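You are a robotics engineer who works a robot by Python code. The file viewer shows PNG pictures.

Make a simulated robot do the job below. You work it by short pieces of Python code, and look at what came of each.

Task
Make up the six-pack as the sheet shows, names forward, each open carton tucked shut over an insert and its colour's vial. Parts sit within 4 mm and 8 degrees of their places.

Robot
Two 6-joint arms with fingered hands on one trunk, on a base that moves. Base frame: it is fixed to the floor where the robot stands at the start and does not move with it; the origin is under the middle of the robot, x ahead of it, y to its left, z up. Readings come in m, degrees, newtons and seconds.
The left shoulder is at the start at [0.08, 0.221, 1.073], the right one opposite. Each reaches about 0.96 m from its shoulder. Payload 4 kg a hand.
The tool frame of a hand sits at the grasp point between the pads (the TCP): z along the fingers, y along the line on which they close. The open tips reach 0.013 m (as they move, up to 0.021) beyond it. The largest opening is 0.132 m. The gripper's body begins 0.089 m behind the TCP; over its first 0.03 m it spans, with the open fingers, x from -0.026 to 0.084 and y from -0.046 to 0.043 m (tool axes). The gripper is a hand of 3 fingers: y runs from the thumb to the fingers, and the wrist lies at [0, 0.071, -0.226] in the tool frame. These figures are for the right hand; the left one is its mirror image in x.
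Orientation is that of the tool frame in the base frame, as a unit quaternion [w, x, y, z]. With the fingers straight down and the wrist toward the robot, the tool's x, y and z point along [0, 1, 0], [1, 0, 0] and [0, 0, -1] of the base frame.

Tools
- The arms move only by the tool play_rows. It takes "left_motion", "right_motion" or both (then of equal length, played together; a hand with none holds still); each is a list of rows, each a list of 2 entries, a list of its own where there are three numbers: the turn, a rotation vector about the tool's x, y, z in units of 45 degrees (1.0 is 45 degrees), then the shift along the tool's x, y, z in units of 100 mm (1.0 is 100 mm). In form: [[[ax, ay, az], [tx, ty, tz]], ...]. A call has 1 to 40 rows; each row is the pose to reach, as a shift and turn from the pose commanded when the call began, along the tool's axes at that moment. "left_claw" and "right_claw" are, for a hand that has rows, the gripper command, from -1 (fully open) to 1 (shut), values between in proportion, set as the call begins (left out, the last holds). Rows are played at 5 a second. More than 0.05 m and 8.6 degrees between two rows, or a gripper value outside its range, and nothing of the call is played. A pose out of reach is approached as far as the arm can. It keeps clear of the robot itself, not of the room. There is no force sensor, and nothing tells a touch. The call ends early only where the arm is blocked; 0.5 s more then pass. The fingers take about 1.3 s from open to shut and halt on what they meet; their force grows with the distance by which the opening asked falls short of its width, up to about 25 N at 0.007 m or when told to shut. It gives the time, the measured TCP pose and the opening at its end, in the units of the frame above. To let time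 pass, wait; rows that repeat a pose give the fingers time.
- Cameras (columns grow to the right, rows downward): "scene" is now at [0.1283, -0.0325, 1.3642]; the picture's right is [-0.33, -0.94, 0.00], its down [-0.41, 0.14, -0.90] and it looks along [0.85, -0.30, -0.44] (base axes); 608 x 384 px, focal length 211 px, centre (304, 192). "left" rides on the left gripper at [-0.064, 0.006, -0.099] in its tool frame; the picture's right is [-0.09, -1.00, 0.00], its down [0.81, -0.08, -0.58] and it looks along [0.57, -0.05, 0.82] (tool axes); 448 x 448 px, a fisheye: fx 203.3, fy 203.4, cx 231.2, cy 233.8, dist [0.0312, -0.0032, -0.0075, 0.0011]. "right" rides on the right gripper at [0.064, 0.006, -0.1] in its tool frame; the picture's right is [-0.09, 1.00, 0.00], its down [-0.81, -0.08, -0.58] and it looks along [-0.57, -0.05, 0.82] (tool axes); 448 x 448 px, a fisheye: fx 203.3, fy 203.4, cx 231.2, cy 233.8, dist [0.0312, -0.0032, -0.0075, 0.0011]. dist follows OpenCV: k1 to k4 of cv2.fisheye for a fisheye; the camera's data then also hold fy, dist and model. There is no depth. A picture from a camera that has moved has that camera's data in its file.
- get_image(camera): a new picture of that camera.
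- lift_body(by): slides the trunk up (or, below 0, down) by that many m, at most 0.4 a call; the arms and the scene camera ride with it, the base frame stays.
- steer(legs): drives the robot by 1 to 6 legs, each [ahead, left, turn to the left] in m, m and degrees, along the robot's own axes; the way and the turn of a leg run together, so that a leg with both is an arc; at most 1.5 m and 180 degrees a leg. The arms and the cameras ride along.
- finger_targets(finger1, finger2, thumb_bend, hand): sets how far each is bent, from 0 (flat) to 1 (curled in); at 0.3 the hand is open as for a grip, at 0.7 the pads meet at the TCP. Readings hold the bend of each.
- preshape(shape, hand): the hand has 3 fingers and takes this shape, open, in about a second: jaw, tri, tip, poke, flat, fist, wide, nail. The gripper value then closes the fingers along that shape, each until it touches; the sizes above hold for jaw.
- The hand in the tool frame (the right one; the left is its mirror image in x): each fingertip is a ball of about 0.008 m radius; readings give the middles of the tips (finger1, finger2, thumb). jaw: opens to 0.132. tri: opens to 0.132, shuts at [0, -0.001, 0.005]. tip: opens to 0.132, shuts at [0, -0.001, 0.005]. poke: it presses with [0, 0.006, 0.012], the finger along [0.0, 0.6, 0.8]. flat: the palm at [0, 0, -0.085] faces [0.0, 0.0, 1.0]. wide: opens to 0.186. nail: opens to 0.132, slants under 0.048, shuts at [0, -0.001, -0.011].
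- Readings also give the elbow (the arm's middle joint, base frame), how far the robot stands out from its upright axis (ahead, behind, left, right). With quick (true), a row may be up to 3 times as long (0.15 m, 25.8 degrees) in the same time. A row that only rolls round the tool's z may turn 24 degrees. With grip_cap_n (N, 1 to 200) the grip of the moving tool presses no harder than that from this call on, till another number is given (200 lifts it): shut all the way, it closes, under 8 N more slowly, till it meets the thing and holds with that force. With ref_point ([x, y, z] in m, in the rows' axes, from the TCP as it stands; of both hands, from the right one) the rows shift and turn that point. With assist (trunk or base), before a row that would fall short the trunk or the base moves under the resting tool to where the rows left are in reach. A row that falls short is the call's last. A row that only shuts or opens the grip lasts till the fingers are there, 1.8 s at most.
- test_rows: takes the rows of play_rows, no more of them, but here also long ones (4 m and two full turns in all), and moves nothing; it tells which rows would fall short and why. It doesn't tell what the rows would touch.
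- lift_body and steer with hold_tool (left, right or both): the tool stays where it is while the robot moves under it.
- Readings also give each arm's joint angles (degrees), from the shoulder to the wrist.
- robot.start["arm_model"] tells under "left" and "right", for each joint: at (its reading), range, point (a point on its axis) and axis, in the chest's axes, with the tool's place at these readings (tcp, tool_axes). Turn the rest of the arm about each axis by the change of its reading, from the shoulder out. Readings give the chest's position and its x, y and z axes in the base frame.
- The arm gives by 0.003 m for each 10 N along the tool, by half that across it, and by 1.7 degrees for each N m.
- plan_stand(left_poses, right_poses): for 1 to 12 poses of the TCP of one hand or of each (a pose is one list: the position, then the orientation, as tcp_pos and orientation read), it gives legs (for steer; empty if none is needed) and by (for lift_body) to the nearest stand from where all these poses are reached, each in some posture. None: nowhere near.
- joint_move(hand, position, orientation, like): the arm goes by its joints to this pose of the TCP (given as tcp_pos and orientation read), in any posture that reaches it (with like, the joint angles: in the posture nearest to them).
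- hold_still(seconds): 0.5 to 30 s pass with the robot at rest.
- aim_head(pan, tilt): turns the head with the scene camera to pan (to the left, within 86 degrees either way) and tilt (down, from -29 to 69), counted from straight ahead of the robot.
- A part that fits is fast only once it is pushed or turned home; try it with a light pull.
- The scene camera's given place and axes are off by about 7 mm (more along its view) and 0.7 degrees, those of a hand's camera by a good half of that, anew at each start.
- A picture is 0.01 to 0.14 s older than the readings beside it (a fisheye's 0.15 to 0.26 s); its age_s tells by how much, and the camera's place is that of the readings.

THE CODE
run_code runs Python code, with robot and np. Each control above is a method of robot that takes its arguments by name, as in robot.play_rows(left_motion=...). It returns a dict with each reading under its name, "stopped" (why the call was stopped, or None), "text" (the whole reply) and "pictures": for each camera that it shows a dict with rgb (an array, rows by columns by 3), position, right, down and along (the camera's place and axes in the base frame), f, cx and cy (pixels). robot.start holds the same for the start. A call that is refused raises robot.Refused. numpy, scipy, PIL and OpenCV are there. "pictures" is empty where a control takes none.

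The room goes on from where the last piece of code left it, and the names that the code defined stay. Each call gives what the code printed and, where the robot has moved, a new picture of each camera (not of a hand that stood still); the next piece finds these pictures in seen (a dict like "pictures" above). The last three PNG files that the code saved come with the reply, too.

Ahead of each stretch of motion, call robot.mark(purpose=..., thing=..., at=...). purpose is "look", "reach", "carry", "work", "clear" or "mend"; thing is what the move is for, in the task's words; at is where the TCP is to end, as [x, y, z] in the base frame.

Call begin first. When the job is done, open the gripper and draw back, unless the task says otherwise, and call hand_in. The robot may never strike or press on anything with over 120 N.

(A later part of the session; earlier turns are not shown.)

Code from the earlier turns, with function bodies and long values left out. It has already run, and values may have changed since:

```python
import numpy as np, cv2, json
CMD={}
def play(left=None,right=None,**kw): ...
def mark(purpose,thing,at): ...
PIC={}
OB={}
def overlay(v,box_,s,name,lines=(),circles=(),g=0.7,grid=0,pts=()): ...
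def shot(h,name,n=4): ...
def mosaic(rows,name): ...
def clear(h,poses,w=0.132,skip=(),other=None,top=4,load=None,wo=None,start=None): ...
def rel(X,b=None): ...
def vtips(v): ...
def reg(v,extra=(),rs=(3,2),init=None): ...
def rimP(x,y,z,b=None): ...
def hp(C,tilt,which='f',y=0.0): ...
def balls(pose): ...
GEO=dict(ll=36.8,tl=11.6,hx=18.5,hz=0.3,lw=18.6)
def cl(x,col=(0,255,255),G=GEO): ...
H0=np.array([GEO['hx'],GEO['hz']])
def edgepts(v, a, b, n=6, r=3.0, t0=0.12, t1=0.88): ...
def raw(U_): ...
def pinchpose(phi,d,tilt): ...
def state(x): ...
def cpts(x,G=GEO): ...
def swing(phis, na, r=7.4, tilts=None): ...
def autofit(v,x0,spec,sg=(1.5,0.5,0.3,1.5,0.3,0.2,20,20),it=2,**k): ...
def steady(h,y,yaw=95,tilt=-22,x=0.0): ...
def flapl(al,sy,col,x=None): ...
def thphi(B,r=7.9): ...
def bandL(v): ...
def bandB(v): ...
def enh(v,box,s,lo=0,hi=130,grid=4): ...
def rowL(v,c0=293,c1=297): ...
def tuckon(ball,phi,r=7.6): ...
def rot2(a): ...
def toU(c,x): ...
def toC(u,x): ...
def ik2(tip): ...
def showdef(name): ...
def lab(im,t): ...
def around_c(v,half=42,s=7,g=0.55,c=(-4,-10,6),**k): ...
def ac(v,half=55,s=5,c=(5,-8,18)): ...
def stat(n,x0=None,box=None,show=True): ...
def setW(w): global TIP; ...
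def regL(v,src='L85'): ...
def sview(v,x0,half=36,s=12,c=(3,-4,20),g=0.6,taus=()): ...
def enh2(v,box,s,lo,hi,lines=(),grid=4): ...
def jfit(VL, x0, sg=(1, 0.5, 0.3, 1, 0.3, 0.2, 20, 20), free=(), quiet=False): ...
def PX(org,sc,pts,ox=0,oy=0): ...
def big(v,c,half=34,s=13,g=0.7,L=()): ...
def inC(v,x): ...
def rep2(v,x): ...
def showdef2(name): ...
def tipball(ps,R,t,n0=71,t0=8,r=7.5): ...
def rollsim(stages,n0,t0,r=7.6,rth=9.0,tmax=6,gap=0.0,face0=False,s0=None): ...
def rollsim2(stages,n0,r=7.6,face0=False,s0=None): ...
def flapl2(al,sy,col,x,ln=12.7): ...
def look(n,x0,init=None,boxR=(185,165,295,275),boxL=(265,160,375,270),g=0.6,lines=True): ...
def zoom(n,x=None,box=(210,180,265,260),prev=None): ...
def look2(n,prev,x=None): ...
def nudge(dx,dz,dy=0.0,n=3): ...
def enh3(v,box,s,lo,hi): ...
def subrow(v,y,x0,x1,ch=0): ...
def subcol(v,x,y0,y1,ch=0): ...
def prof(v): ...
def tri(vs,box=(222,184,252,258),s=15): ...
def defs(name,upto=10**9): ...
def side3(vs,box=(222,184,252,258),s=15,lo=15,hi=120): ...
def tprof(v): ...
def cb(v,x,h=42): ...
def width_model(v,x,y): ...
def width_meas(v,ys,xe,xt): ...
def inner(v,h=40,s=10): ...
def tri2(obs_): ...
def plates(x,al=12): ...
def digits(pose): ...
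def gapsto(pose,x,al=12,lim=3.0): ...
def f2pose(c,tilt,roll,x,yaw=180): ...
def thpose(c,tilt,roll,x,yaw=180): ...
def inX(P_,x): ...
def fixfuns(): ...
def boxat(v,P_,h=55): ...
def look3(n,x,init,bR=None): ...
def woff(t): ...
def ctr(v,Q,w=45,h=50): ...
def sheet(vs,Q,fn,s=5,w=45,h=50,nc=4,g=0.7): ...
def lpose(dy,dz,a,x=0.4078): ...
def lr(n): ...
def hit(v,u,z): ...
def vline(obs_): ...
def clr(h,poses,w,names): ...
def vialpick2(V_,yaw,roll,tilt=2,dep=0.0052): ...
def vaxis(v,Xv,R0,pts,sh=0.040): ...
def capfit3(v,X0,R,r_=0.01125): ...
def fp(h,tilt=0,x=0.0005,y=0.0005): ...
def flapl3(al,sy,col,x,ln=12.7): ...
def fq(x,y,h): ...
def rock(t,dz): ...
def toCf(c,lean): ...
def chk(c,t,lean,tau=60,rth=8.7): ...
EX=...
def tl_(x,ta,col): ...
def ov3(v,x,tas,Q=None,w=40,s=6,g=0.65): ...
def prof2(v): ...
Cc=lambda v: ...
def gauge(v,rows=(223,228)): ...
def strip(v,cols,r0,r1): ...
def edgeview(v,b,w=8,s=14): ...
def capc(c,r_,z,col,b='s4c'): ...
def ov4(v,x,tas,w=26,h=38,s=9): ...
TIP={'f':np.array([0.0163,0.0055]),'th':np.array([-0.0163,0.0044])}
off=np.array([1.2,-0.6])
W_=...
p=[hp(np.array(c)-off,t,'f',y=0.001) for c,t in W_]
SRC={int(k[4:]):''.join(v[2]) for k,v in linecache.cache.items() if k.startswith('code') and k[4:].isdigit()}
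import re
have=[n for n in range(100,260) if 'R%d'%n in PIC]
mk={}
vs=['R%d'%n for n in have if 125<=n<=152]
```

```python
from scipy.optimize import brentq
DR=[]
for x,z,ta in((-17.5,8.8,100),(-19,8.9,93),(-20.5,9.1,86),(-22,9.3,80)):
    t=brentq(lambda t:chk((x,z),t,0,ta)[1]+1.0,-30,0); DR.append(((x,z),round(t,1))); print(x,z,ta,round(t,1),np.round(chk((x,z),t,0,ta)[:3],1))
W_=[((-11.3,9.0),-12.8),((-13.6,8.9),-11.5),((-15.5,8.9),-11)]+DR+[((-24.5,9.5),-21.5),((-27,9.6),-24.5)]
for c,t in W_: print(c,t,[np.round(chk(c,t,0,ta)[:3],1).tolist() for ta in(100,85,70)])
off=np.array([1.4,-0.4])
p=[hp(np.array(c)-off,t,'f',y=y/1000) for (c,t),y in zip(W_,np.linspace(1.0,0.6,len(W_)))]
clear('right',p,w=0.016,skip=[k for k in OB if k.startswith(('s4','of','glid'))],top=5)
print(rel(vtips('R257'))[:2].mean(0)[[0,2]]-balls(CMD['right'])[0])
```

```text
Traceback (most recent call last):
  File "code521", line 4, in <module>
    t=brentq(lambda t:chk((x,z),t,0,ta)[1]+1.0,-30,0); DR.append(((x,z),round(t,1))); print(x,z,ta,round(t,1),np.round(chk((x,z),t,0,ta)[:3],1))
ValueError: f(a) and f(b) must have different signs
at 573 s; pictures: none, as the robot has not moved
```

```python
DR=[]
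for x,z,ta in((-17.5,8.8,100),(-19,8.9,93),(-20.5,9.1,86),(-22,9.3,80)):
    ts=np.arange(-30,0,0.1); g=np.array([chk((x,z),t,0,ta)[1] for t in ts]); i=np.argmax(g<-1.0); t=ts[i]
    DR.append(((x,z),round(t,1))); print(x,z,ta,round(t,1),np.round(chk((x,z),t,0,ta)[:3],1))
W_=[((-11.3,9.0),-12.8),((-13.6,8.9),-11.5),((-15.5,8.9),-11)]+DR+[((-24.5,9.5),-21.5),((-27,9.6),-24.5)]
for c,t in W_: print(c,t,[np.round(chk(c,t,0,ta)[:3],1).tolist() for ta in(100,85,70)])
off=np.array([1.4,-0.4])
p=[hp(np.array(c)-off,t,'f',y=y/1000) for (c,t),y in zip(W_,np.linspace(1.0,0.6,len(W_)))]
clear('right',p,w=0.016,skip=[k for k in OB if k.startswith(('s4','of','glid'))],top=5)
print(rel(vtips('R257'))[:2].mean(0)[[0,2]]-balls(CMD['right'])[0])
```

```text
-17.5 8.8 100 -10.1 [41.7 -1.1  1.6]
-19 8.9 93 -12.1 [40.6 -1.   1.6]
-20.5 9.1 86 -13.2 [39.1 -1.1  1.9]
-22 9.3 80 -14.3 [37.7 -1.2  2.5]
(-11.3, 9.0) -12.8 [[65.1, 10.3, 4.4], [65.1, 11.9, 4.4], [65.1, 14.1, 4.4]]
(-13.6, 8.9) -11.5 [[56.1, 5.9, 3.1], [56.1, 6.9, 3.1], [56.1, 8.7, 3.1]]
(-15.5, 8.9) -11 [[49.3, 2.6, 2.2], [49.3, 3.2, 2.2], [49.3, 4.7, 2.2]]
(-17.5, 8.8) -10.1 [[41.7, -1.1, 1.6], [41.7, -0.9, 1.6], [41.7, 0.2, 1.6]]
(-19, 8.9) -12.1 [[40.6, -1.0, 1.6], [40.6, -0.8, 1.6], [40.6, 0.3, 1.6]]
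(-20.5, 9.1) -13.2 [[39.1, -1.1, 1.9], [39.1, -1.1, 1.9], [39.1, -0.0, 1.9]]
(-22, 9.3) -14.3 [[37.7, -0.7, 2.5], [37.7, -1.4, 2.5], [37.7, -0.4, 2.5]]
(-24.5, 9.5) -21.5 [[39.7, 2.4, 3.7], [39.7, 1.4, 3.7], [39.7, 2.2, 3.7]]
(-27, 9.6) -24.5 [[38.0, 4.1, 5.3], [38.0, 2.4, 5.3], [38.0, 2.4, 5.3]]
right rows 9 step 0.004 7.2 margin 19 dq 12 | s3c 4mm r3 f; s5 7mm r3 f; s2 39mm r0 f; s6 43mm r4 f; tray2 45mm r3 f
[ 1.45 -0.35]
at 573 s; pictures: none, as the robot has not moved
```

```python
W_=[((-11.3,9.0),-12.8),((-13.6,8.9),-11.5),((-15.5,8.9),-11)]+DR
p=[hp(np.array(c)-off,t,'f',y=y/1000) for (c,t),y in zip(W_,np.linspace(1.0,0.8,len(W_)))]
mark('mend','tuck flap of the orange carton',p[-1][0])
r=play(right=p+[p[-1]])
shot('right','R258',12); shot('left','L258',8); reg('R258',init='R257'); reg('L258',init='L257'); print(PIC['R258']['tips'],rel(vtips('R258')))
x0=np.array([0,0.5,0.5,0,0,0.7,39,80],float)
mosaic([[ov3(c+'258',x0,(70,85,100),w=45,s=8) for c in 'RL'],[ov3(c+'258',x0,(),w=45,s=8) for c in 'RL']],'a.png')
```

```text
t 574.5 stopped None chest [0.2771, -0.0036, 1.4711]
  right [ 0.3992 -0.1395  0.9134] err mm [-1.1 -3.  -0.4] deg 0.7 w 0.0203 q [-23.3, -26.3, 0.0, 122.2, -25.9, -47.3, -147.1]
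R258 t0=-2.3(0.2) r0=-0.0(0.1) t1=-0.6(0.2) r1=0.4(0.1) t2=-0.4(0.2) r2=-0.1(0.1)
L258 t0=-0.9(0.2) r0=0.1(0.1) t1=-0.8(0.3) r1=0.1(0.1) t2=-0.1(0.3) r2=-0.3(0.1)
[[ 0.0121  0.0155  0.0054]
 [-0.0115  0.016   0.0048]
 [ 0.0005 -0.0169  0.0038]] [[-21.7 -14.2   9.9]
 [-22.2   9.4  10.4]
 [  9.4  -2.8  19.3]]
at 575 s; pictures: scene, right, a.png
```

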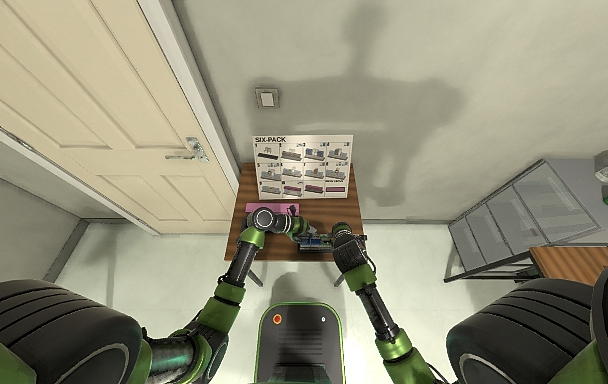

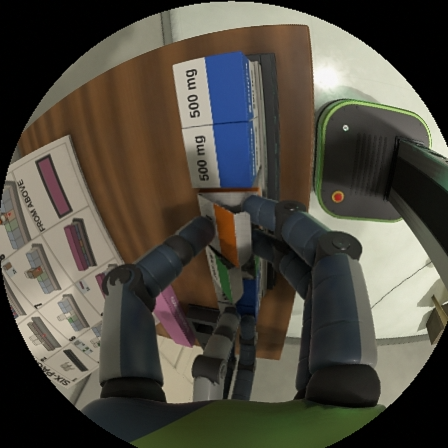

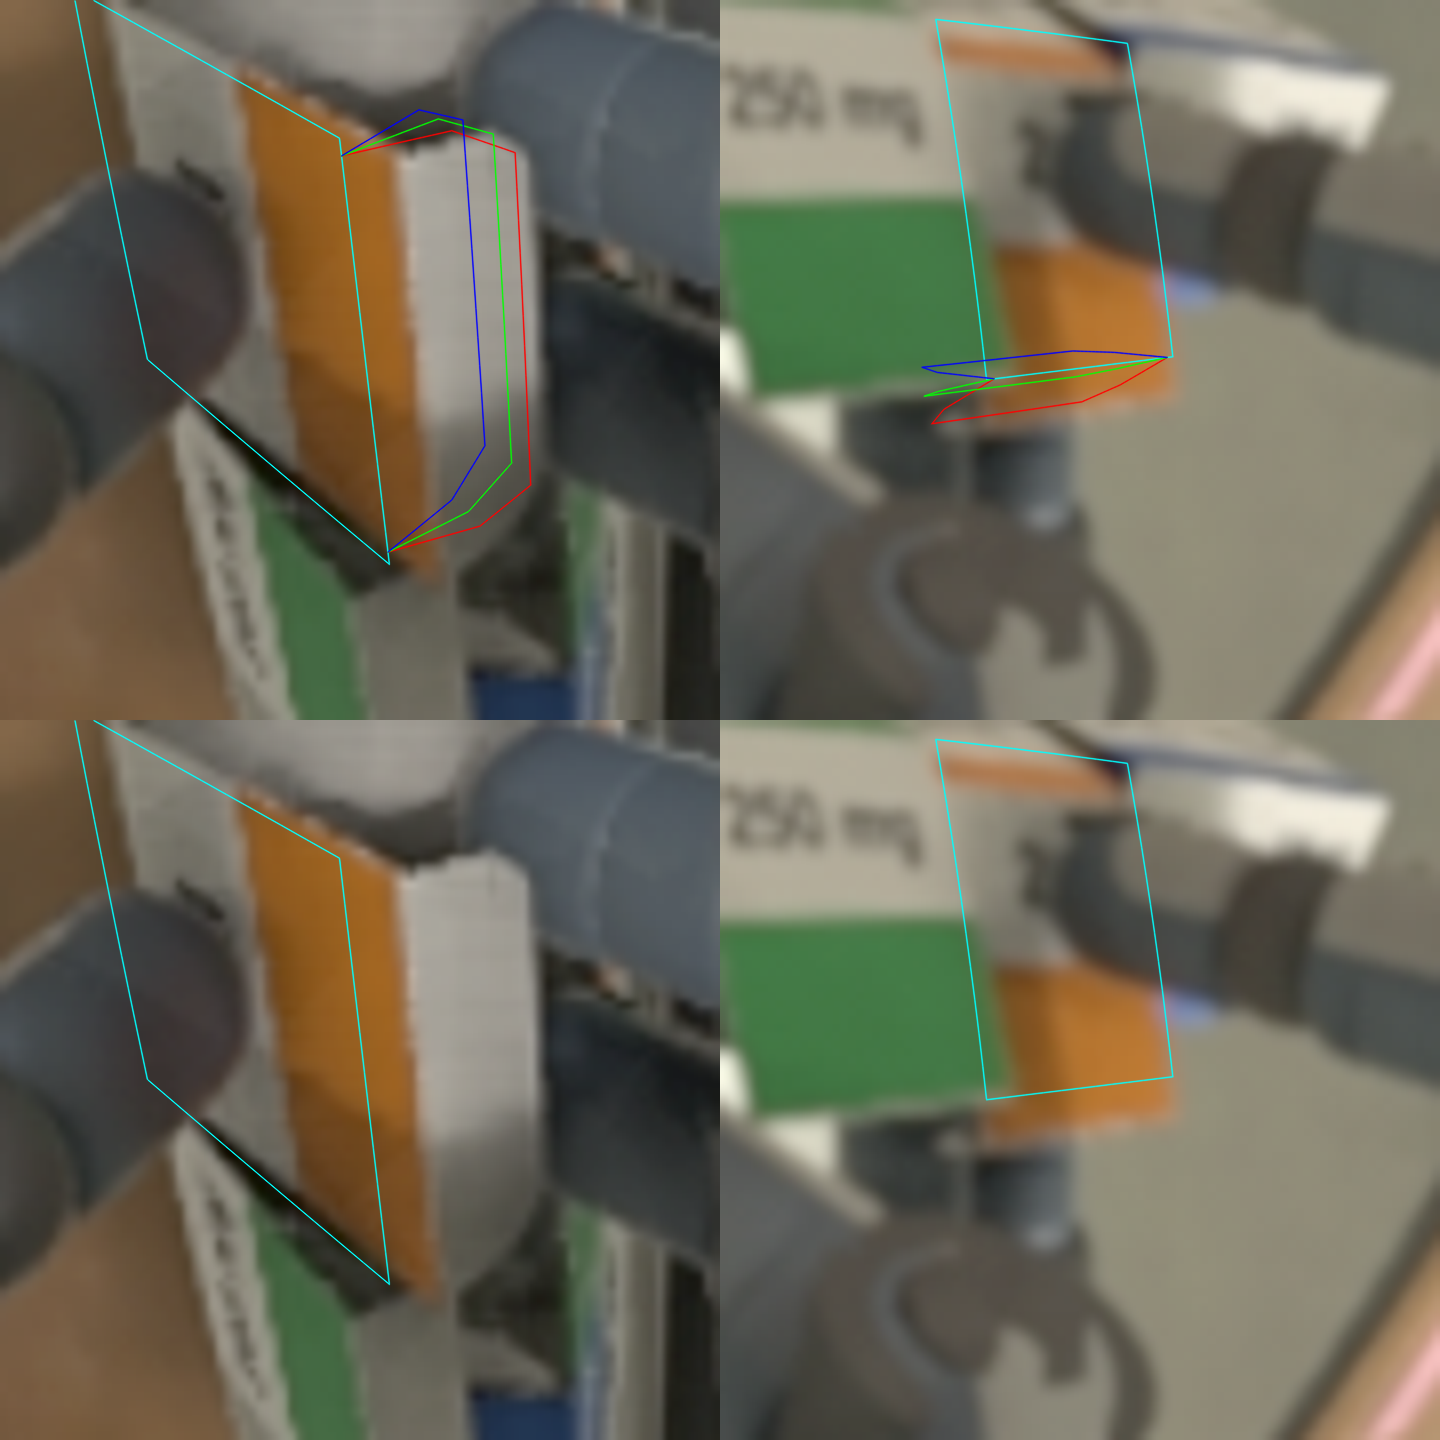

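```python
showdef2('cpts'); showdef2('jfit'); showdef2('rep2')
x0=np.array([-2.5,0.5,0.5,-2.2,0,0.7,38,90],float)
bR=(185,175,290,280); bL=(300,160,395,255)
L=cl(x0)
mosaic([[overlay('R258',bR,9,None,L,g=0.6,grid=10),overlay('R258',bR,9,None,g=0.55)],[overlay('L258',bL,9,None,L,g=0.7,grid=10),overlay('L258',bL,9,None,g=0.7)]],'a.png')
```

```text
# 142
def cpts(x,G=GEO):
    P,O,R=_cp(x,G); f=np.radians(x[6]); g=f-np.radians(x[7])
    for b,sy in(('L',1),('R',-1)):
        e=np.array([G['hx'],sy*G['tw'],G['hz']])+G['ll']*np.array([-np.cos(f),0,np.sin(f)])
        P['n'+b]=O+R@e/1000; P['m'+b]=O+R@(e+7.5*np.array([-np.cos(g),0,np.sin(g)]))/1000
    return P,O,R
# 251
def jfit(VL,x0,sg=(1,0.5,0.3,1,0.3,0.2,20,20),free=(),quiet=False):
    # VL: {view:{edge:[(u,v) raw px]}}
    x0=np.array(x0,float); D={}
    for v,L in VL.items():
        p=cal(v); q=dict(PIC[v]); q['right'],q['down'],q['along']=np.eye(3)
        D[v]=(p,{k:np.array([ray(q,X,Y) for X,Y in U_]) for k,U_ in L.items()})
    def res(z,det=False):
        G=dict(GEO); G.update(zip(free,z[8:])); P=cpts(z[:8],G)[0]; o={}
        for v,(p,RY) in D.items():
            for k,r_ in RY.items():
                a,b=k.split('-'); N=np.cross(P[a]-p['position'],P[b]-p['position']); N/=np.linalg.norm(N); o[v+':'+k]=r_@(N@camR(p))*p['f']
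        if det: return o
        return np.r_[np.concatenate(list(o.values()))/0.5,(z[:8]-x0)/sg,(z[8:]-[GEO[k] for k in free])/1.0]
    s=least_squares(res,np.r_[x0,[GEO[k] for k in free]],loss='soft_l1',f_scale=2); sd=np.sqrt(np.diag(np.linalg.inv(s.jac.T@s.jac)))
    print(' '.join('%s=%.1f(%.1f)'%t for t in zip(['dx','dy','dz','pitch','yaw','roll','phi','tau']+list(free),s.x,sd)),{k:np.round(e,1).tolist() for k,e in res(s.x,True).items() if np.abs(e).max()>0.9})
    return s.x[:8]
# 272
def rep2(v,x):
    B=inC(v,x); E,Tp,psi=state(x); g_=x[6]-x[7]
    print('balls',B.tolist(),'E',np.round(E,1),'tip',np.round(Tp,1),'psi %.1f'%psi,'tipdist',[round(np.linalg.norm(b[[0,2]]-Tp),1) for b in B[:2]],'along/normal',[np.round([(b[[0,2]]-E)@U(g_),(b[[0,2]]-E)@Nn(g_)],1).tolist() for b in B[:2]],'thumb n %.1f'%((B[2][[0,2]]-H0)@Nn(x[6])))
at 575 s; pictures: a.png
```

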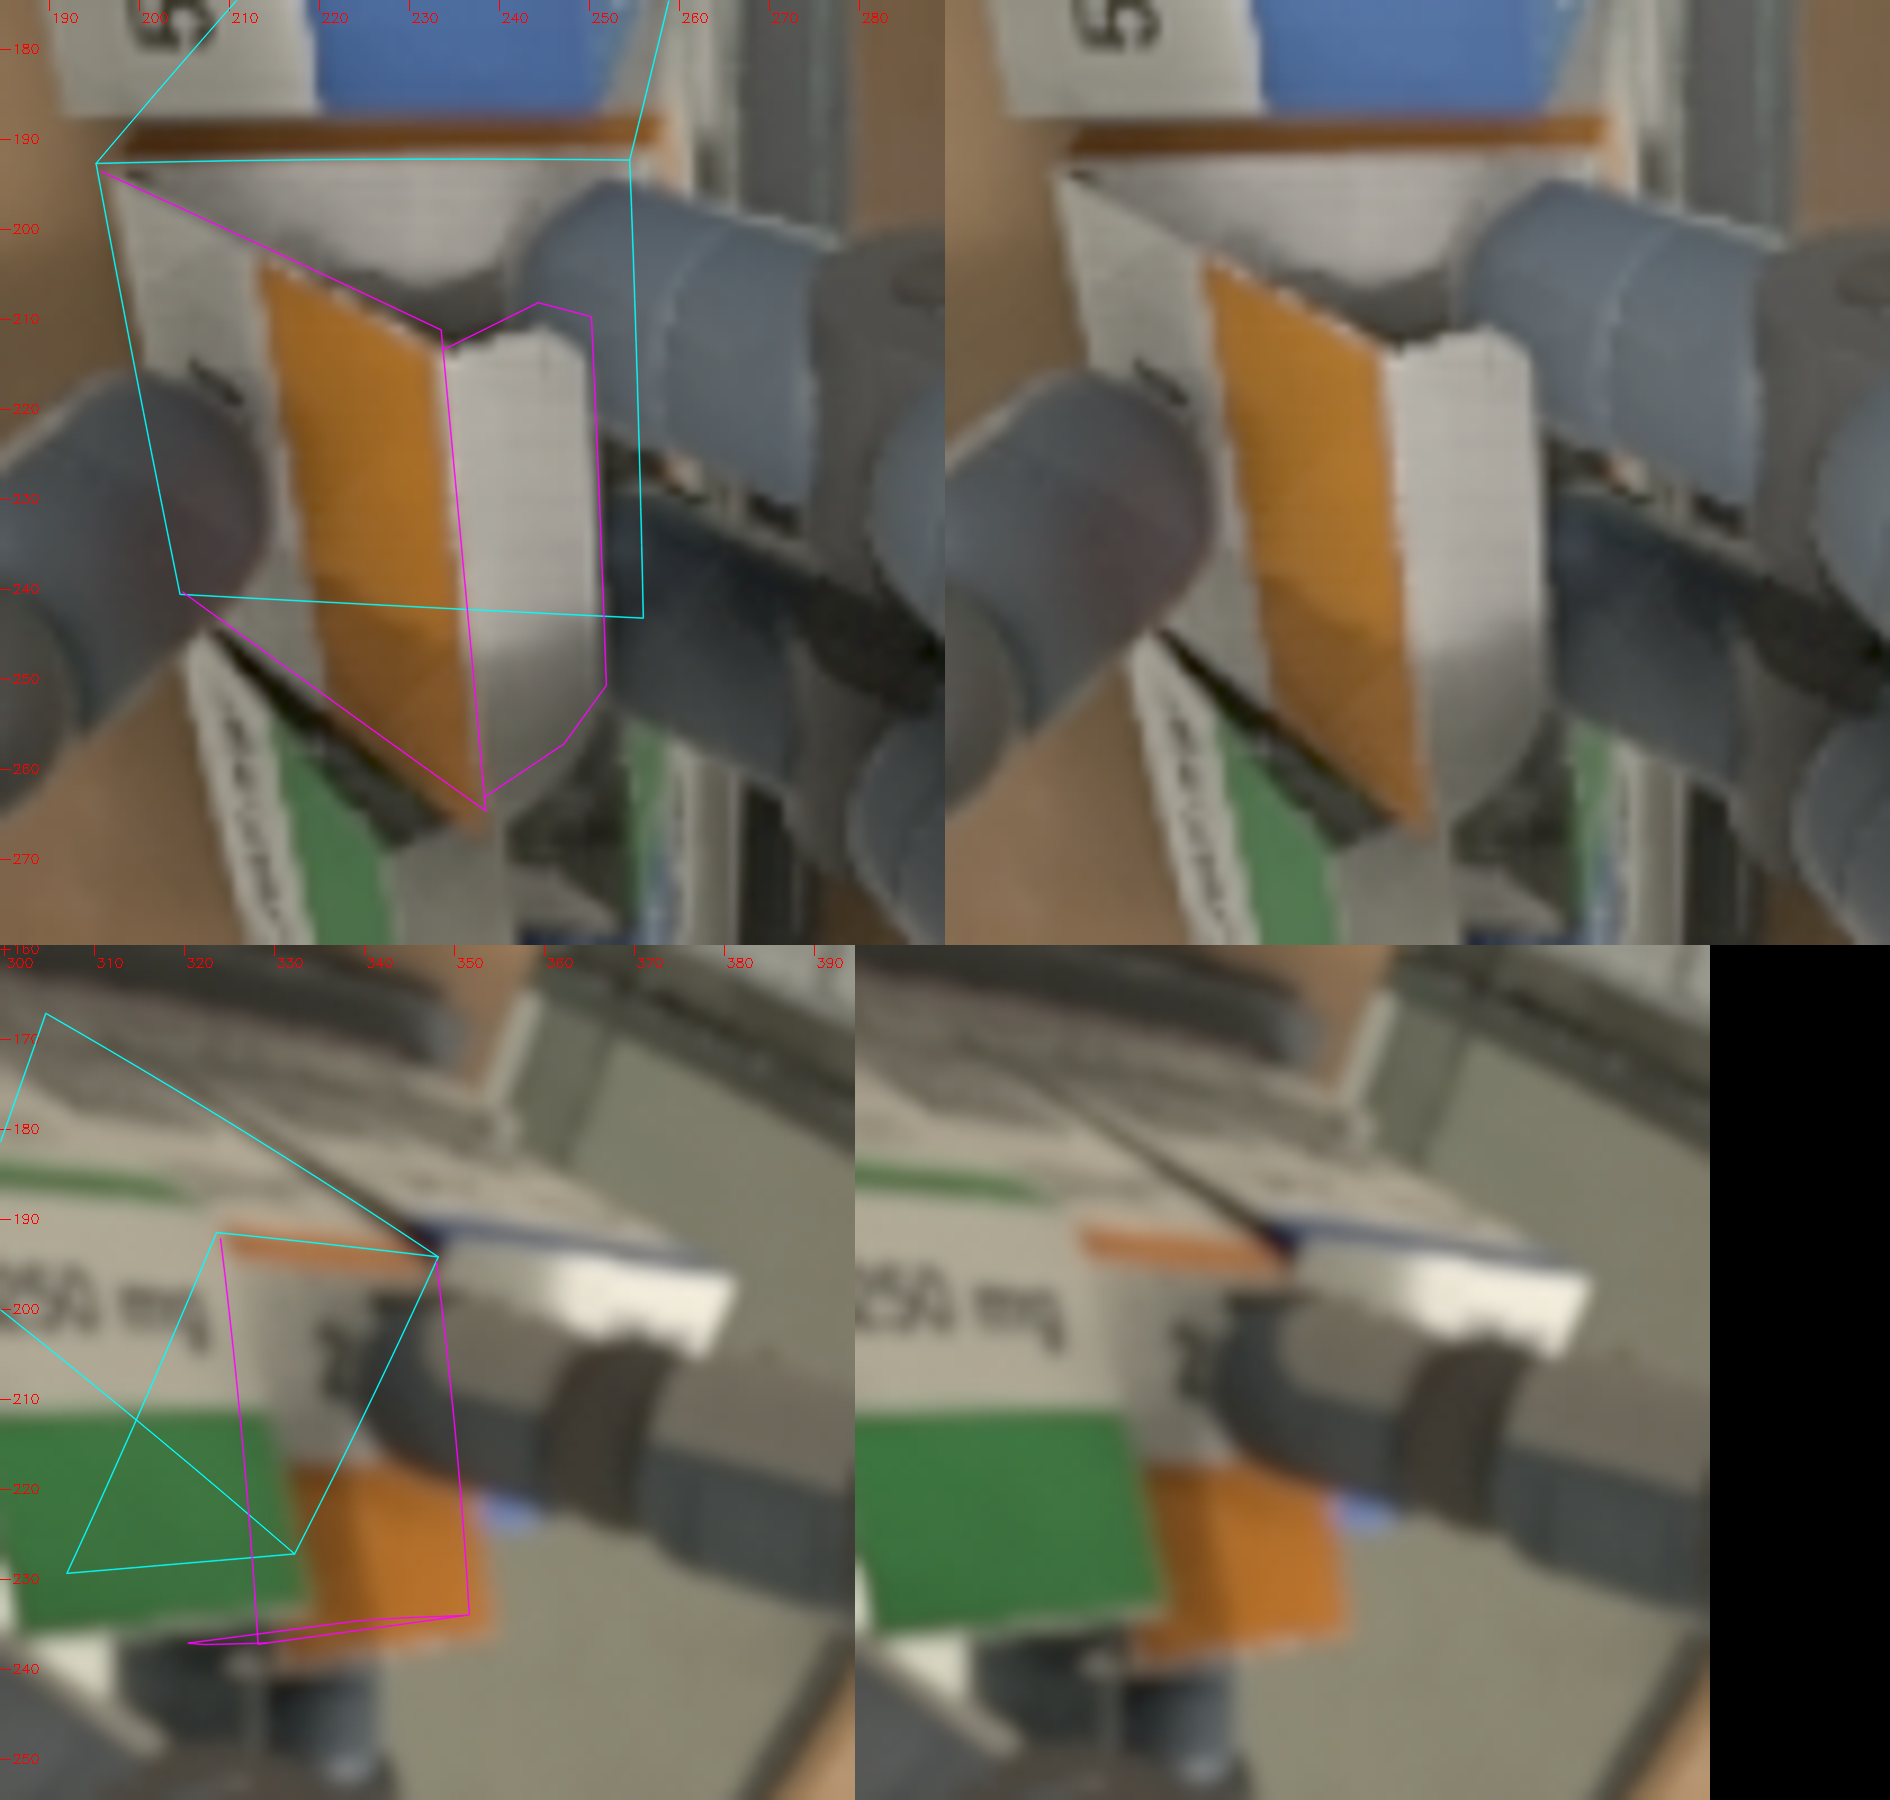

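```python
print(list(cpts(x0)[0].keys()))
VL={'R258':{'hR-eR':[(197.5,194.3),(214,203.3),(231.5,212.6)],'eR-eL':[(232.7,216),(235,240),(237.6,264)],'hL-eL':[(209,244.5),(222,255),(235,265.3)],'hR-hL':[(197.3,196),(200.4,213)],'tR-tL':[(249.6,219),(250.5,232),(251.3,247)]},
    'L258':{'eR-eL':[(334,239.3),(353,236.8)],'hR-eR':[(352.3,222),(354,234)]}}
x1=jfit(VL,[-3.5,0.8,0.7,-3,0,0.7,41,90],sg=(1,0.5,0.4,1,0.5,0.5,20,20)); rep2('R258',x1)
mosaic([[overlay('R258',bR,9,None,cl(x1),g=0.6,grid=10),overlay('L258',bL,9,None,cl(x1),g=0.7,grid=10)]],'a.png')
```

```text
['FLT', 'FLB', 'FRT', 'FRB', 'BLT', 'BLB', 'BRT', 'BRB', 'hL', 'eL', 'tL', 'hR', 'eR', 'tR', 'nL', 'mL', 'nR', 'mR']
dx=-4.0(0.2) dy=0.3(0.2) dz=1.3(0.4) pitch=-4.1(1.0) yaw=0.1(0.3) roll=1.0(0.4) phi=43.1(1.1) tau=94.0(1.5) {}
balls [[-17.0, -14.4, 10.1], [-17.6, 9.2, 10.3], [14.7, -2.8, 17.1]] E [-8.4 25.5] tip [-15.8  16.3] psi 25.0 tipdist [np.float64(6.3), np.float64(6.3)] along/normal [[17.4, -3.0], [17.6, -2.4]] thumb n 9.7
at 575 s; pictures: a.png
```

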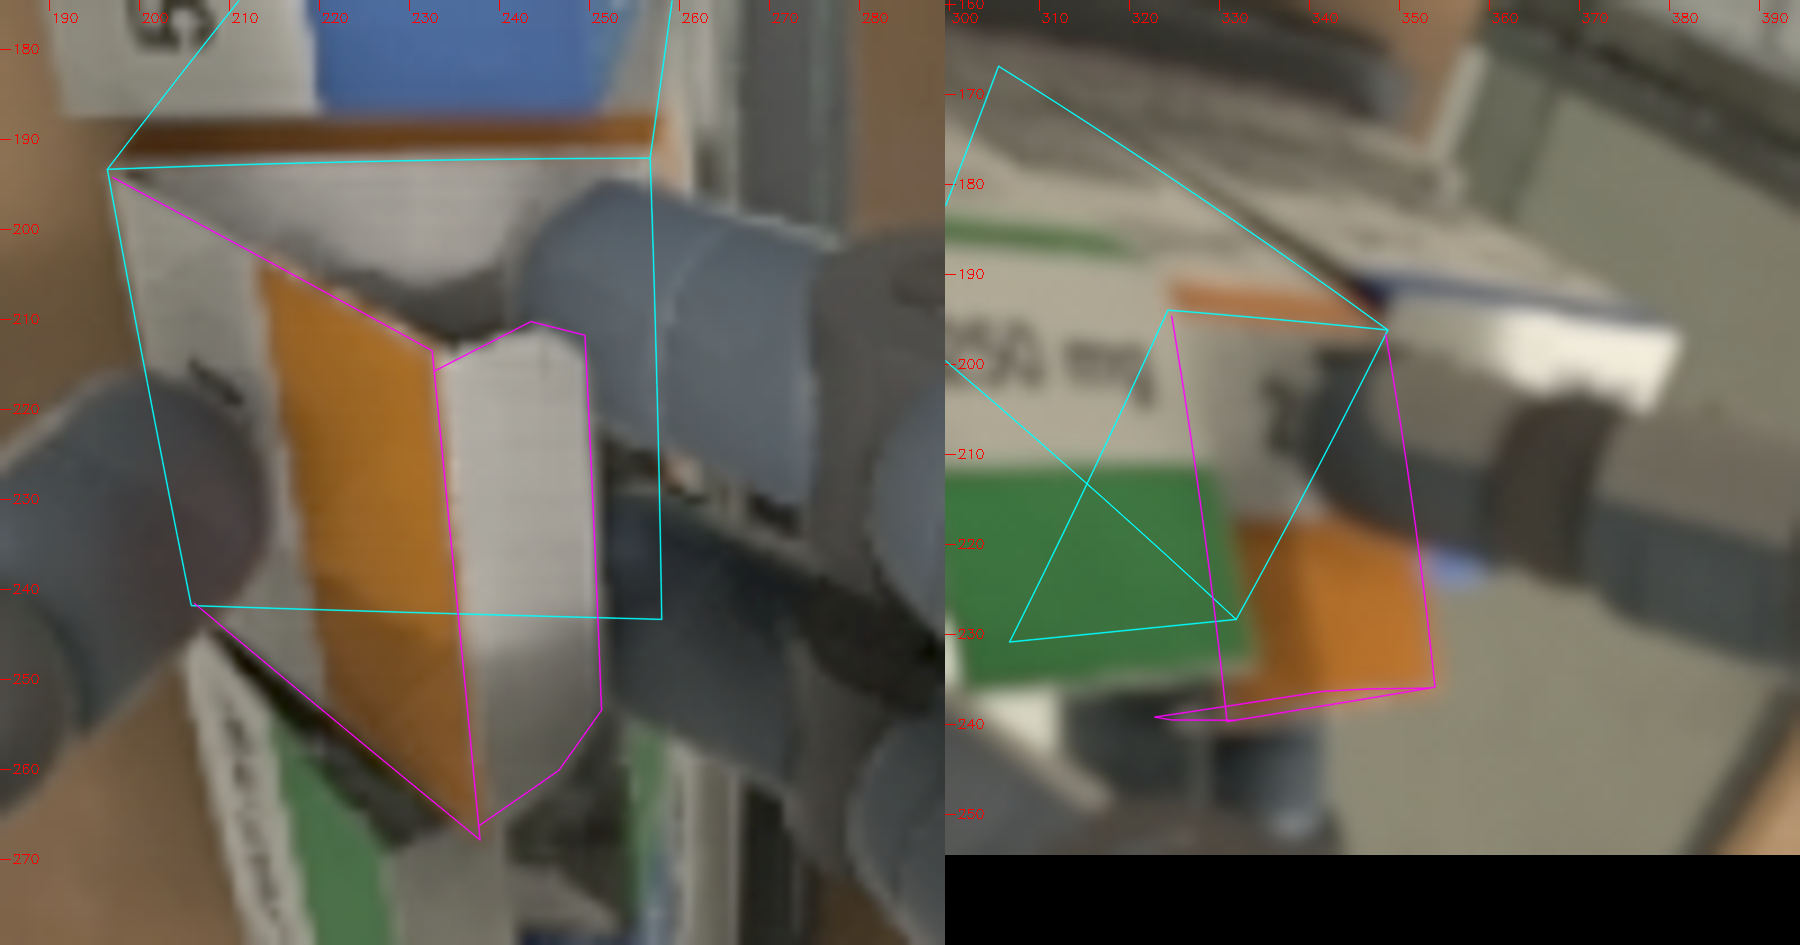

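```python
W_=[((-23.3,9.4),-18),((-25.3,9.6),-21.5),((-27.5,9.6),-24),((-30,10),-24.5),((-31.5,10.6),-21),((-31.5,10.6),-16.5),((-30.6,9.9),-13),((-29.6,9.2),-12.3)]
for c,t in W_: print(c,t,[np.round(chk(c,t,L_,ta)[:3],1).tolist() for L_,ta in((3,92),(0,92),(0,85))])
off=np.array([1.2,-0.2])
p=[hp(np.array(c)-off,t,'f',y=y/1000) for (c,t),y in zip(W_,np.linspace(1.0,1.2,len(W_)))]
cl_=clear('right',p,w=0.016,skip=[k for k in OB if k.startswith(('s4','of','glid'))],top=5)
```

```text
(-23.3, 9.4) -18 [[45.5, 1.6, 3.0], [39.0, 0.4, 3.1], [39.0, 0.2, 3.1]]
(-25.3, 9.6) -21.5 [[44.5, 1.9, 3.7], [38.7, 1.8, 4.2], [38.7, 1.4, 4.2]]
(-27.5, 9.6) -24 [[42.5, 2.2, 4.6], [37.2, 3.1, 5.6], [37.2, 2.4, 5.6]]
(-30, 10) -24.5 [[39.9, 2.8, 6.2], [35.1, 4.8, 7.6], [35.1, 3.8, 7.6]]
(-31.5, 10.6) -21 [[37.0, 3.1, 7.7], [32.4, 5.7, 9.2], [32.4, 4.5, 9.2]]
(-31.5, 10.6) -16.5 [[33.5, 2.4, 7.7], [29.1, 5.5, 9.2], [29.1, 4.1, 9.2]]
(-30.6, 9.9) -13 [[29.5, 1.4, 6.5], [25.4, 4.8, 8.0], [25.4, 3.4, 8.0]]
(-29.6, 9.2) -12.3 [[28.1, 0.5, 5.4], [24.1, 3.9, 6.8], [24.1, 2.4, 6.8]]
right rows 8 step 0.003 4.5 margin 23 dq 8 | s3c 6mm r0 f; s5 8mm r0 f; s2 39mm r0 f; s6 43mm r0 f; tray2 46mm r0 f
at 575 s; pictures: none, as the robot has not moved
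```

```python
mark('work','lid of the orange carton',p[-1][0])
r=play(right=p+[p[-1]])
shot('right','R259',16); shot('left','L259',8); reg('R259',init='R258'); reg('L259',init='L258'); print(PIC['R259']['tips'],rel(vtips('R259')))
x0=np.array([0,0.3,0.6,0,0.1,0.8,24,90],float)
bR=(185,175,290,280)
mosaic([[overlay('R259',bR,9,None,cl(x0),g=0.6,grid=10),overlay('R259',bR,9,None,g=0.55)],[overlay('L259',bL,9,None,cl(x0),g=0.7,grid=10),overlay('R248',bR,9,None,g=0.55)]],'a.png')
```

```text
t 577.0 stopped None chest [0.277, -0.0036, 1.4711]
  right [ 0.3909 -0.138   0.911 ] err mm [-2.3 -1.8 -2. ] deg 0.3 w 0.02 q [-23.6, -26.5, 0.0, 122.7, -24.9, -49.1, -147.8]
R259 t0=-1.8(0.2) r0=0.0(0.1) t1=-0.4(0.2) r1=0.3(0.1) t2=-0.4(0.1) r2=-0.1(0.1)
L259 t0=-0.8(0.2) r0=-0.0(0.1) t1=-0.9(0.3) r1=0.1(0.1) t2=-0.5(0.3) r2=-0.2(0.1)
[[ 0.012   0.0163  0.0061]
 [-0.0115  0.016   0.0048]
 [ 0.0005 -0.0169  0.0038]] [[-30.5 -13.1   8. ]
 [-30.3  10.4   9.5]
 [  1.6  -1.9  17.4]]
at 577 s; pictures: scene, right, a.png
```

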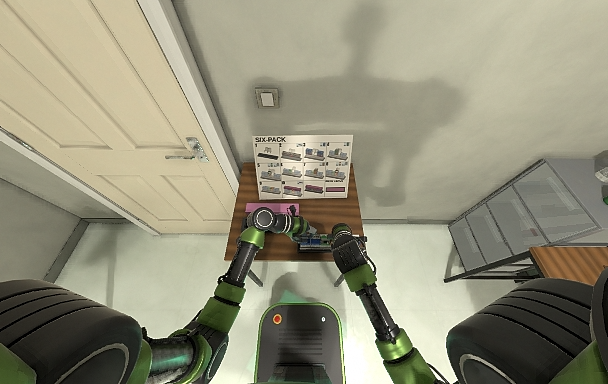

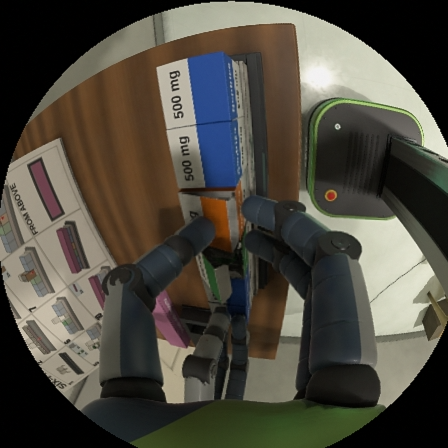

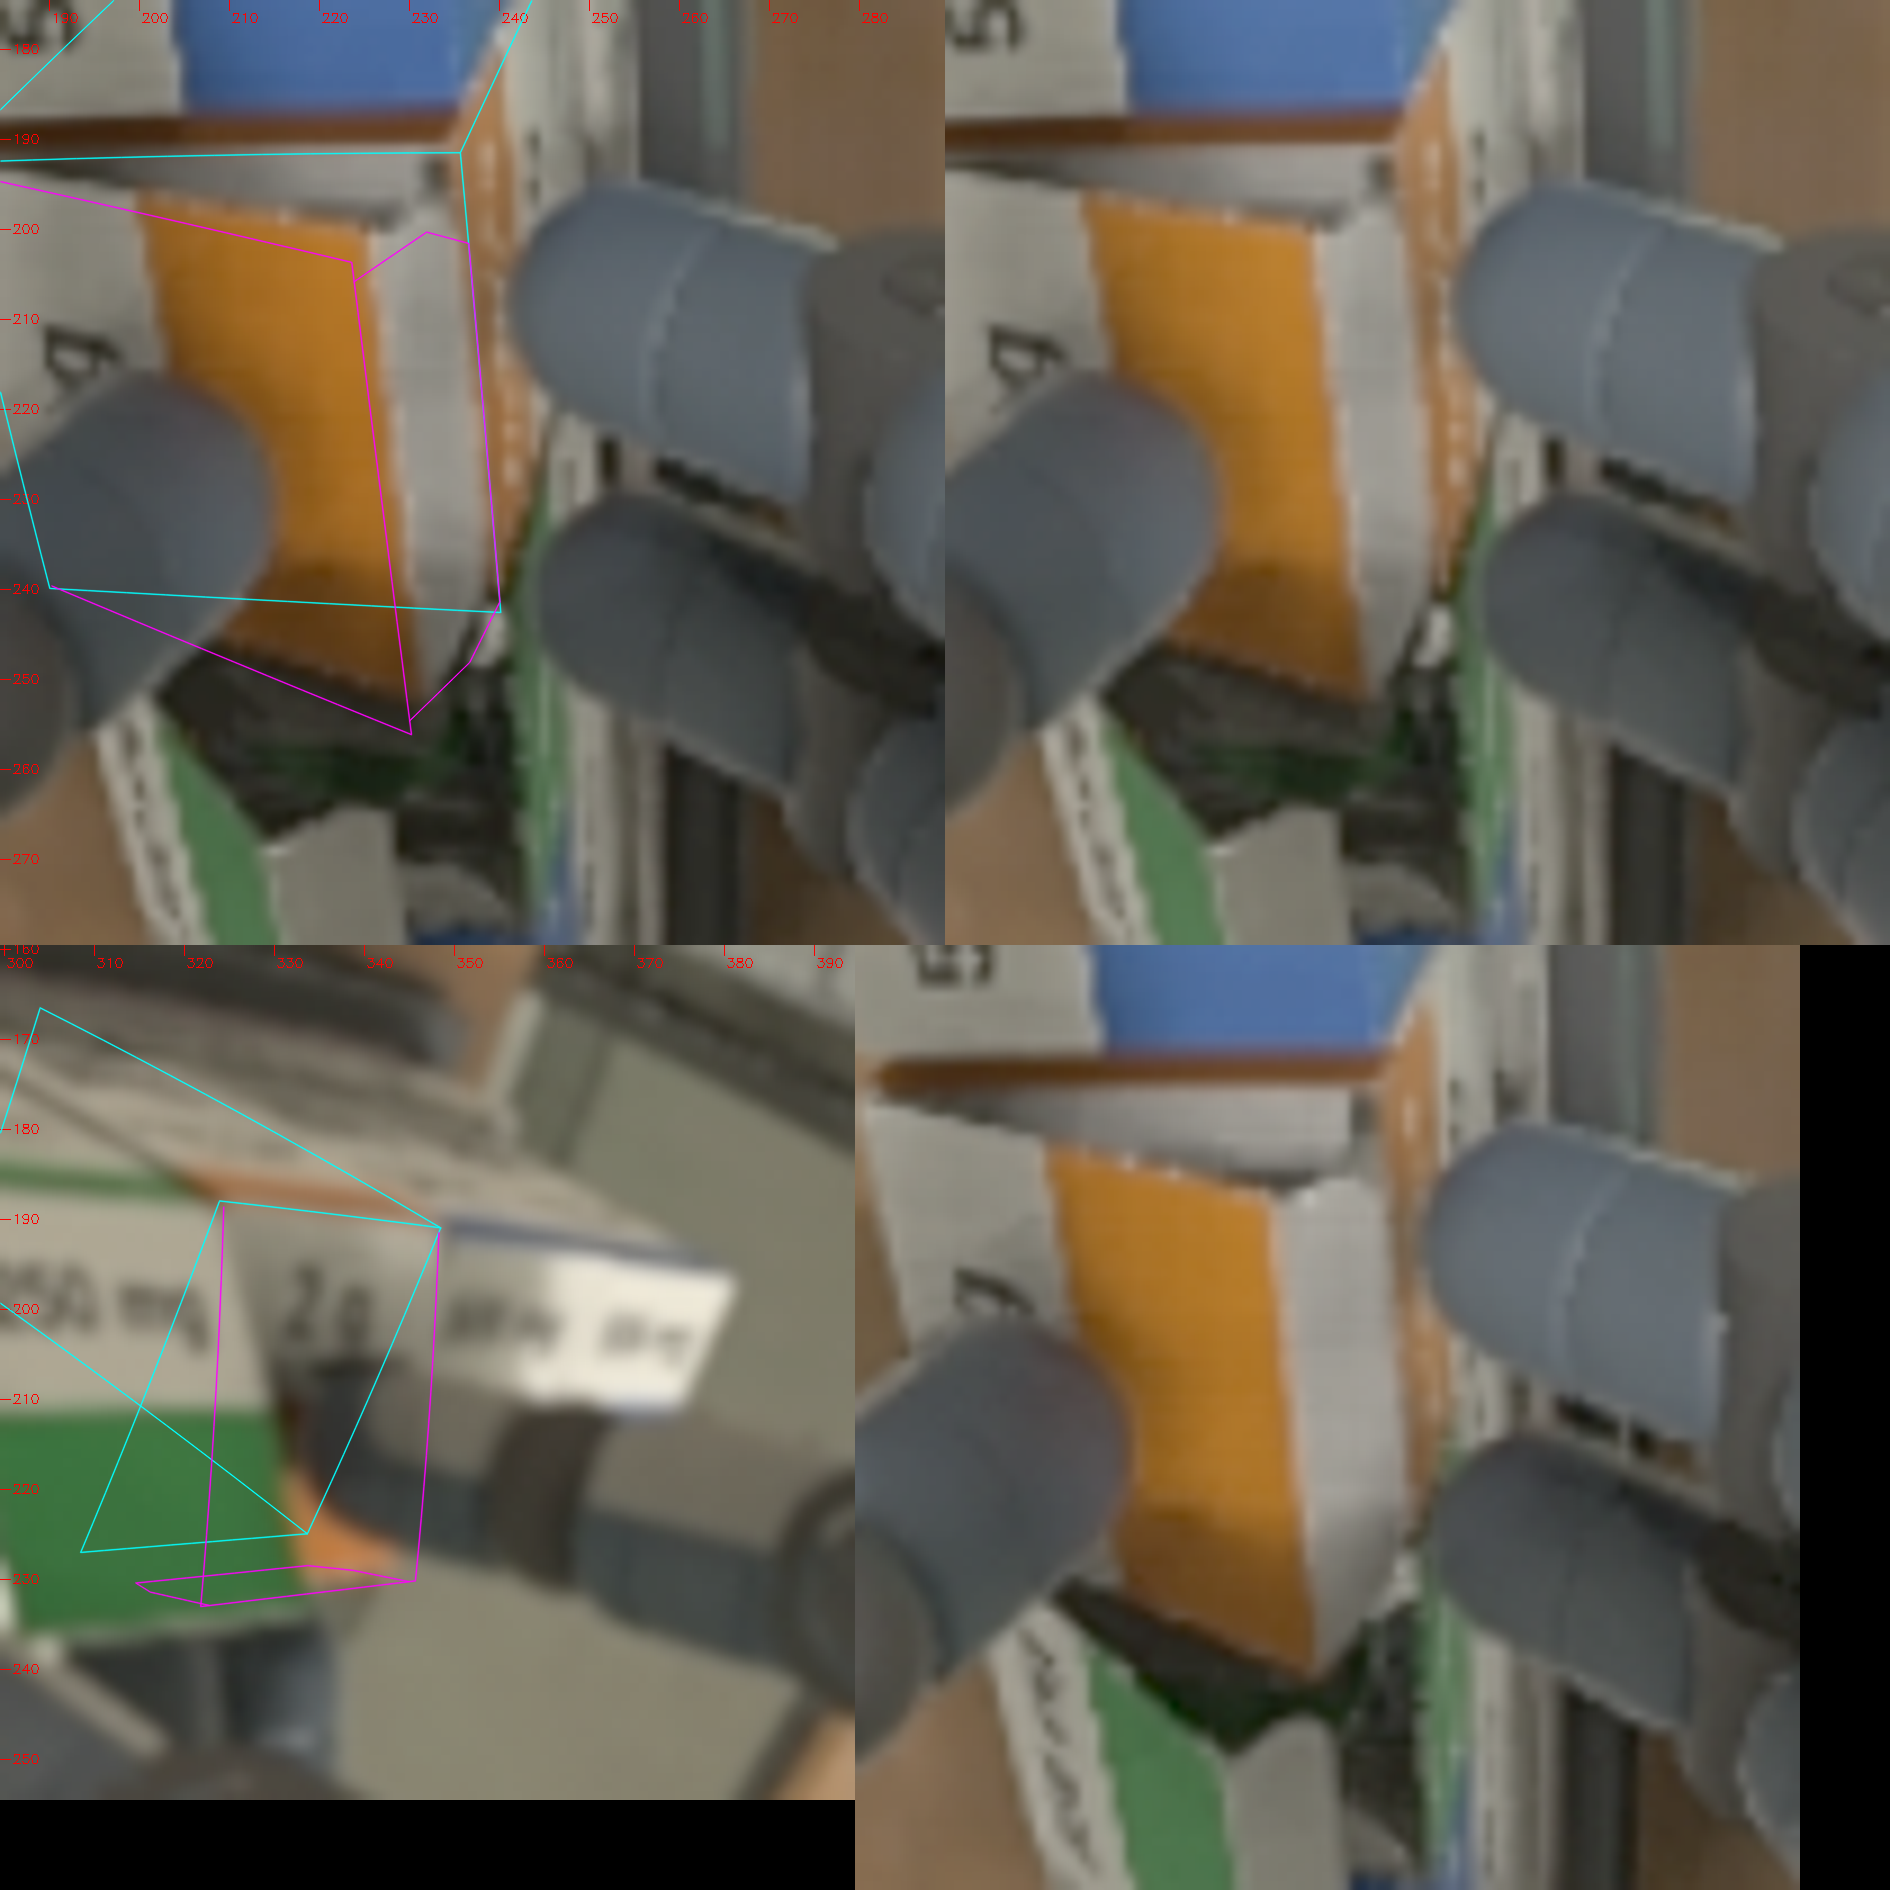

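```python
A=PIC['R259']['rgb'].astype(float)
for rows in((190,193),(194,197),(200,204),(210,214),(222,226),(232,236)):
    a=A[rows[0]:rows[1]].mean(0); print(rows,'cols 222..246'); print('  R',np.round(a[222:247,0]).astype(int).tolist()); print('  B',np.round(a[222:247,2]).astype(int).tolist())
mosaic([[overlay('R259',(215,183,255,258),18,None,g=0.7,grid=5),overlay('R248',(215,183,255,258),18,None,g=0.7,grid=5)]],'a.png')
```

```text
(190, 193) cols 222..246
  R [85, 86, 88, 89, 89, 89, 90, 91, 93, 89, 79, 79, 92, 114, 117, 117, 130, 138, 113, 116, 125, 97, 67, 97, 94]
  B [58, 59, 61, 61, 62, 62, 63, 64, 66, 62, 51, 46, 50, 56, 44, 38, 53, 64, 40, 52, 84, 74, 54, 85, 82]
(194, 197) cols 222..246
  R [95, 97, 98, 99, 101, 101, 101, 101, 103, 87, 61, 50, 63, 94, 106, 108, 116, 123, 103, 99, 111, 93, 69, 97, 93]
  B [85, 86, 88, 89, 90, 90, 90, 90, 92, 77, 52, 37, 37, 46, 40, 34, 43, 51, 31, 35, 67, 69, 55, 84, 80]
(200, 204) cols 222..246
  R [139, 138, 132, 120, 132, 114, 110, 118, 116, 114, 112, 109, 108, 113, 101, 97, 101, 106, 100, 92, 88, 70, 44, 35, 36]
  B [21, 24, 30, 42, 85, 90, 95, 105, 104, 100, 99, 96, 91, 82, 50, 33, 36, 44, 39, 37, 51, 55, 44, 44, 48]
(210, 214) cols 222..246
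  R [138, 139, 138, 134, 126, 135, 124, 108, 102, 98, 98, 96, 95, 98, 102, 90, 81, 86, 101, 76, 55, 45, 45, 46, 47]
  B [11, 10, 11, 16, 32, 78, 97, 93, 90, 86, 87, 86, 84, 85, 78, 48, 27, 34, 62, 52, 47, 48, 52, 56, 58]
(222, 226) cols 222..246
  R [120, 124, 126, 128, 125, 119, 124, 127, 111, 107, 106, 106, 106, 110, 114, 122, 118, 102, 106, 125, 116, 104, 104, 65, 76]
  B [9, 8, 9, 9, 12, 22, 58, 93, 94, 95, 94, 93, 93, 96, 96, 91, 66, 30, 27, 48, 42, 43, 60, 39, 60]
(232, 236) cols 222..246
  R [108, 112, 115, 117, 120, 118, 113, 111, 121, 103, 95, 92, 92, 92, 95, 98, 96, 87, 84, 79, 52, 31, 35, 38, 46]
  B [9, 10, 9, 9, 10, 11, 18, 44, 86, 86, 84, 82, 80, 81, 82, 81, 68, 42, 28, 26, 14, 11, 27, 35, 42]
at 577 s; pictures: a.png
```

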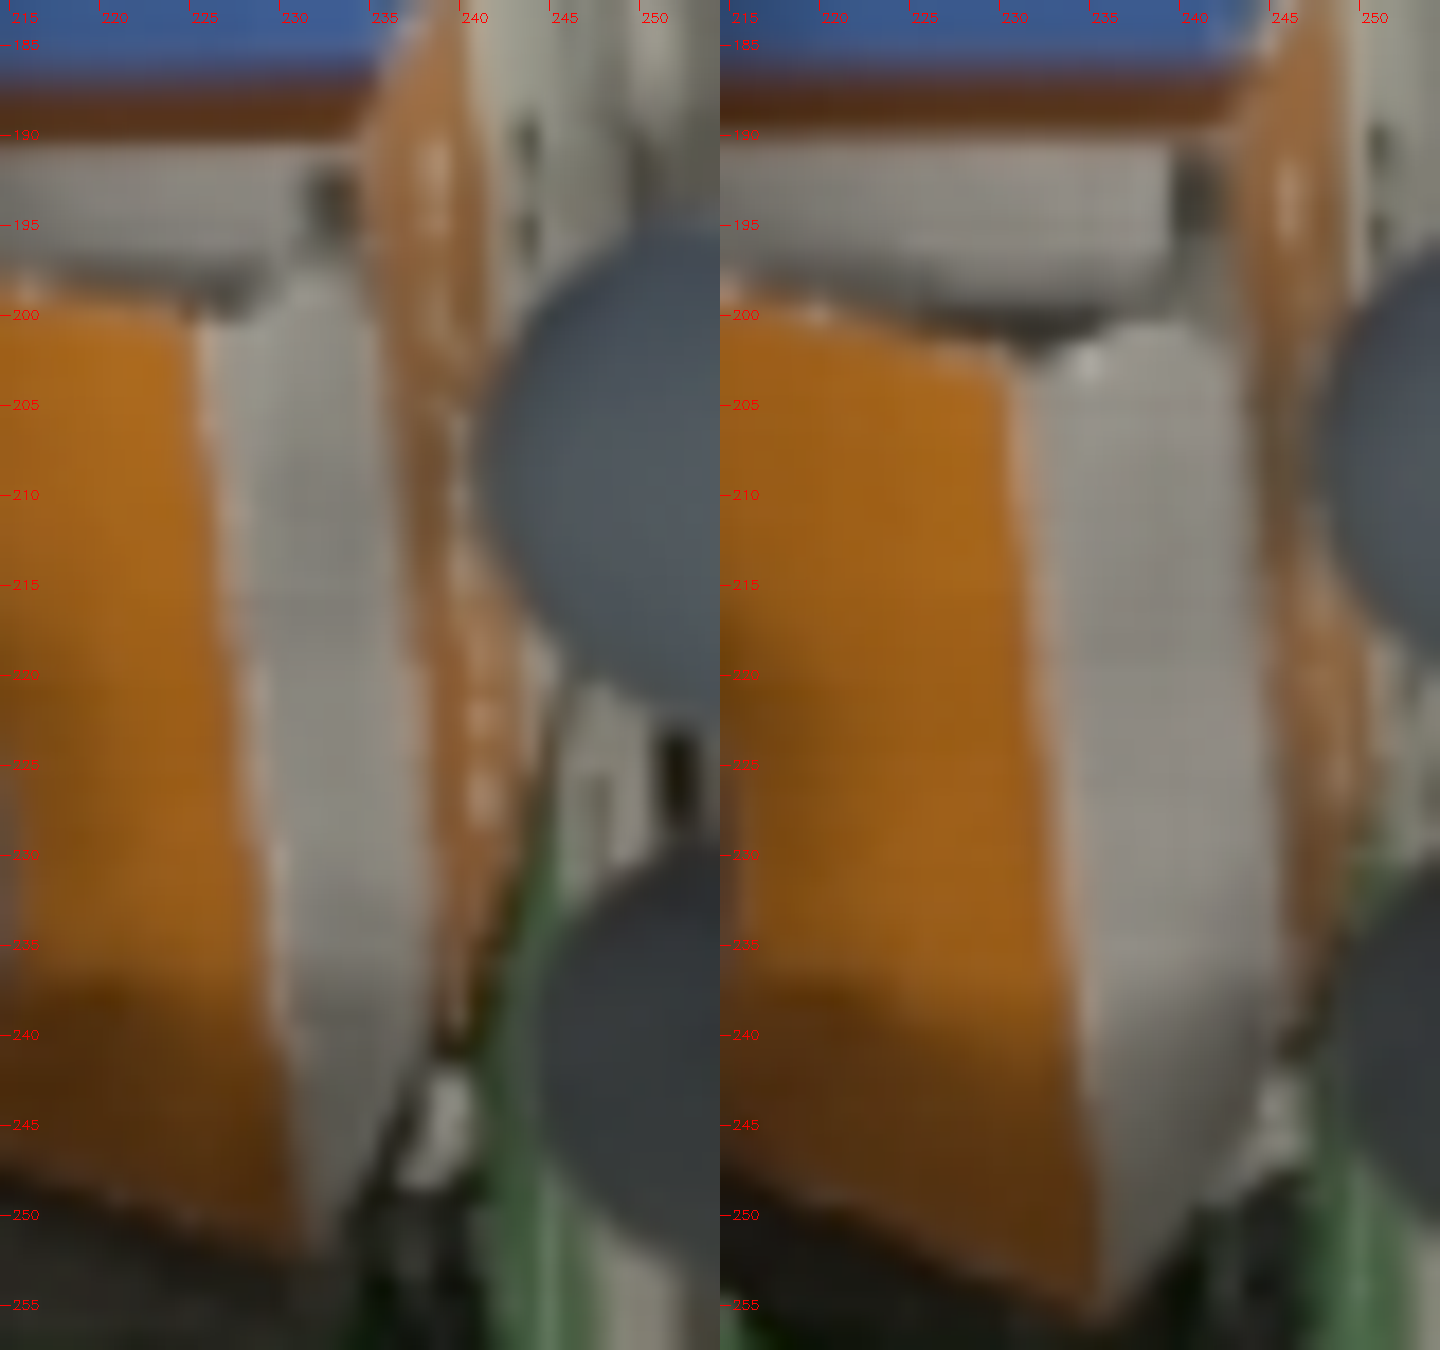

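```python
VL={'R259':{'hR-eR':[(186,194.0),(200,196.3),(224,199.8)],'eR-eL':[(225.6,202),(226.6,212),(228.0,224),(229.2,234),(230.7,250)],'hL-eL':[(210,245.7),(220,249),(229,252.2)],'tR-tL':[(235.7,202),(236.7,212),(238,224),(238.7,234)],
 'FRT-FLT':[(234.5,191.5),(234.8,195.5)],'FRT-BRT':[(190,191.5),(210,190.9),(230,190.5)]}}
x1=jfit(VL,[0,0,0.3,0,0.1,0.8,19,96],sg=(1,0.7,0.3,0.5,0.5,0.3,20,20)); rep2('R259',x1)
print(state(x1), np.linalg.norm(state(x1)[1]-H0))
mosaic([[overlay('R259',(175,180,260,265),12,None,cl(x1),g=0.6,grid=10)]],'a.png')
```

```text
dx=0.8(0.2) dy=-0.2(0.2) dz=0.3(0.3) pitch=-0.0(0.5) yaw=0.1(0.3) roll=0.9(0.3) phi=19.6(0.6) tau=93.5(1.2) {}
balls [[-31.2, -12.9, 7.9], [-31.1, 10.6, 9.0], [0.8, -1.4, 17.0]] E [-16.2  12.7] tip [-19.4   1.3] psi 1.5 tipdist [np.float64(13.5), np.float64(14.0)] along/normal [[8.8, 13.1], [7.7, 13.3]] thumb n 9.8
(array([-16.1638,  12.6556]), array([-19.4487,   1.322 ]), np.float64(1.5426758910849232)) 37.96244818118771
at 577 s; pictures: a.png
```

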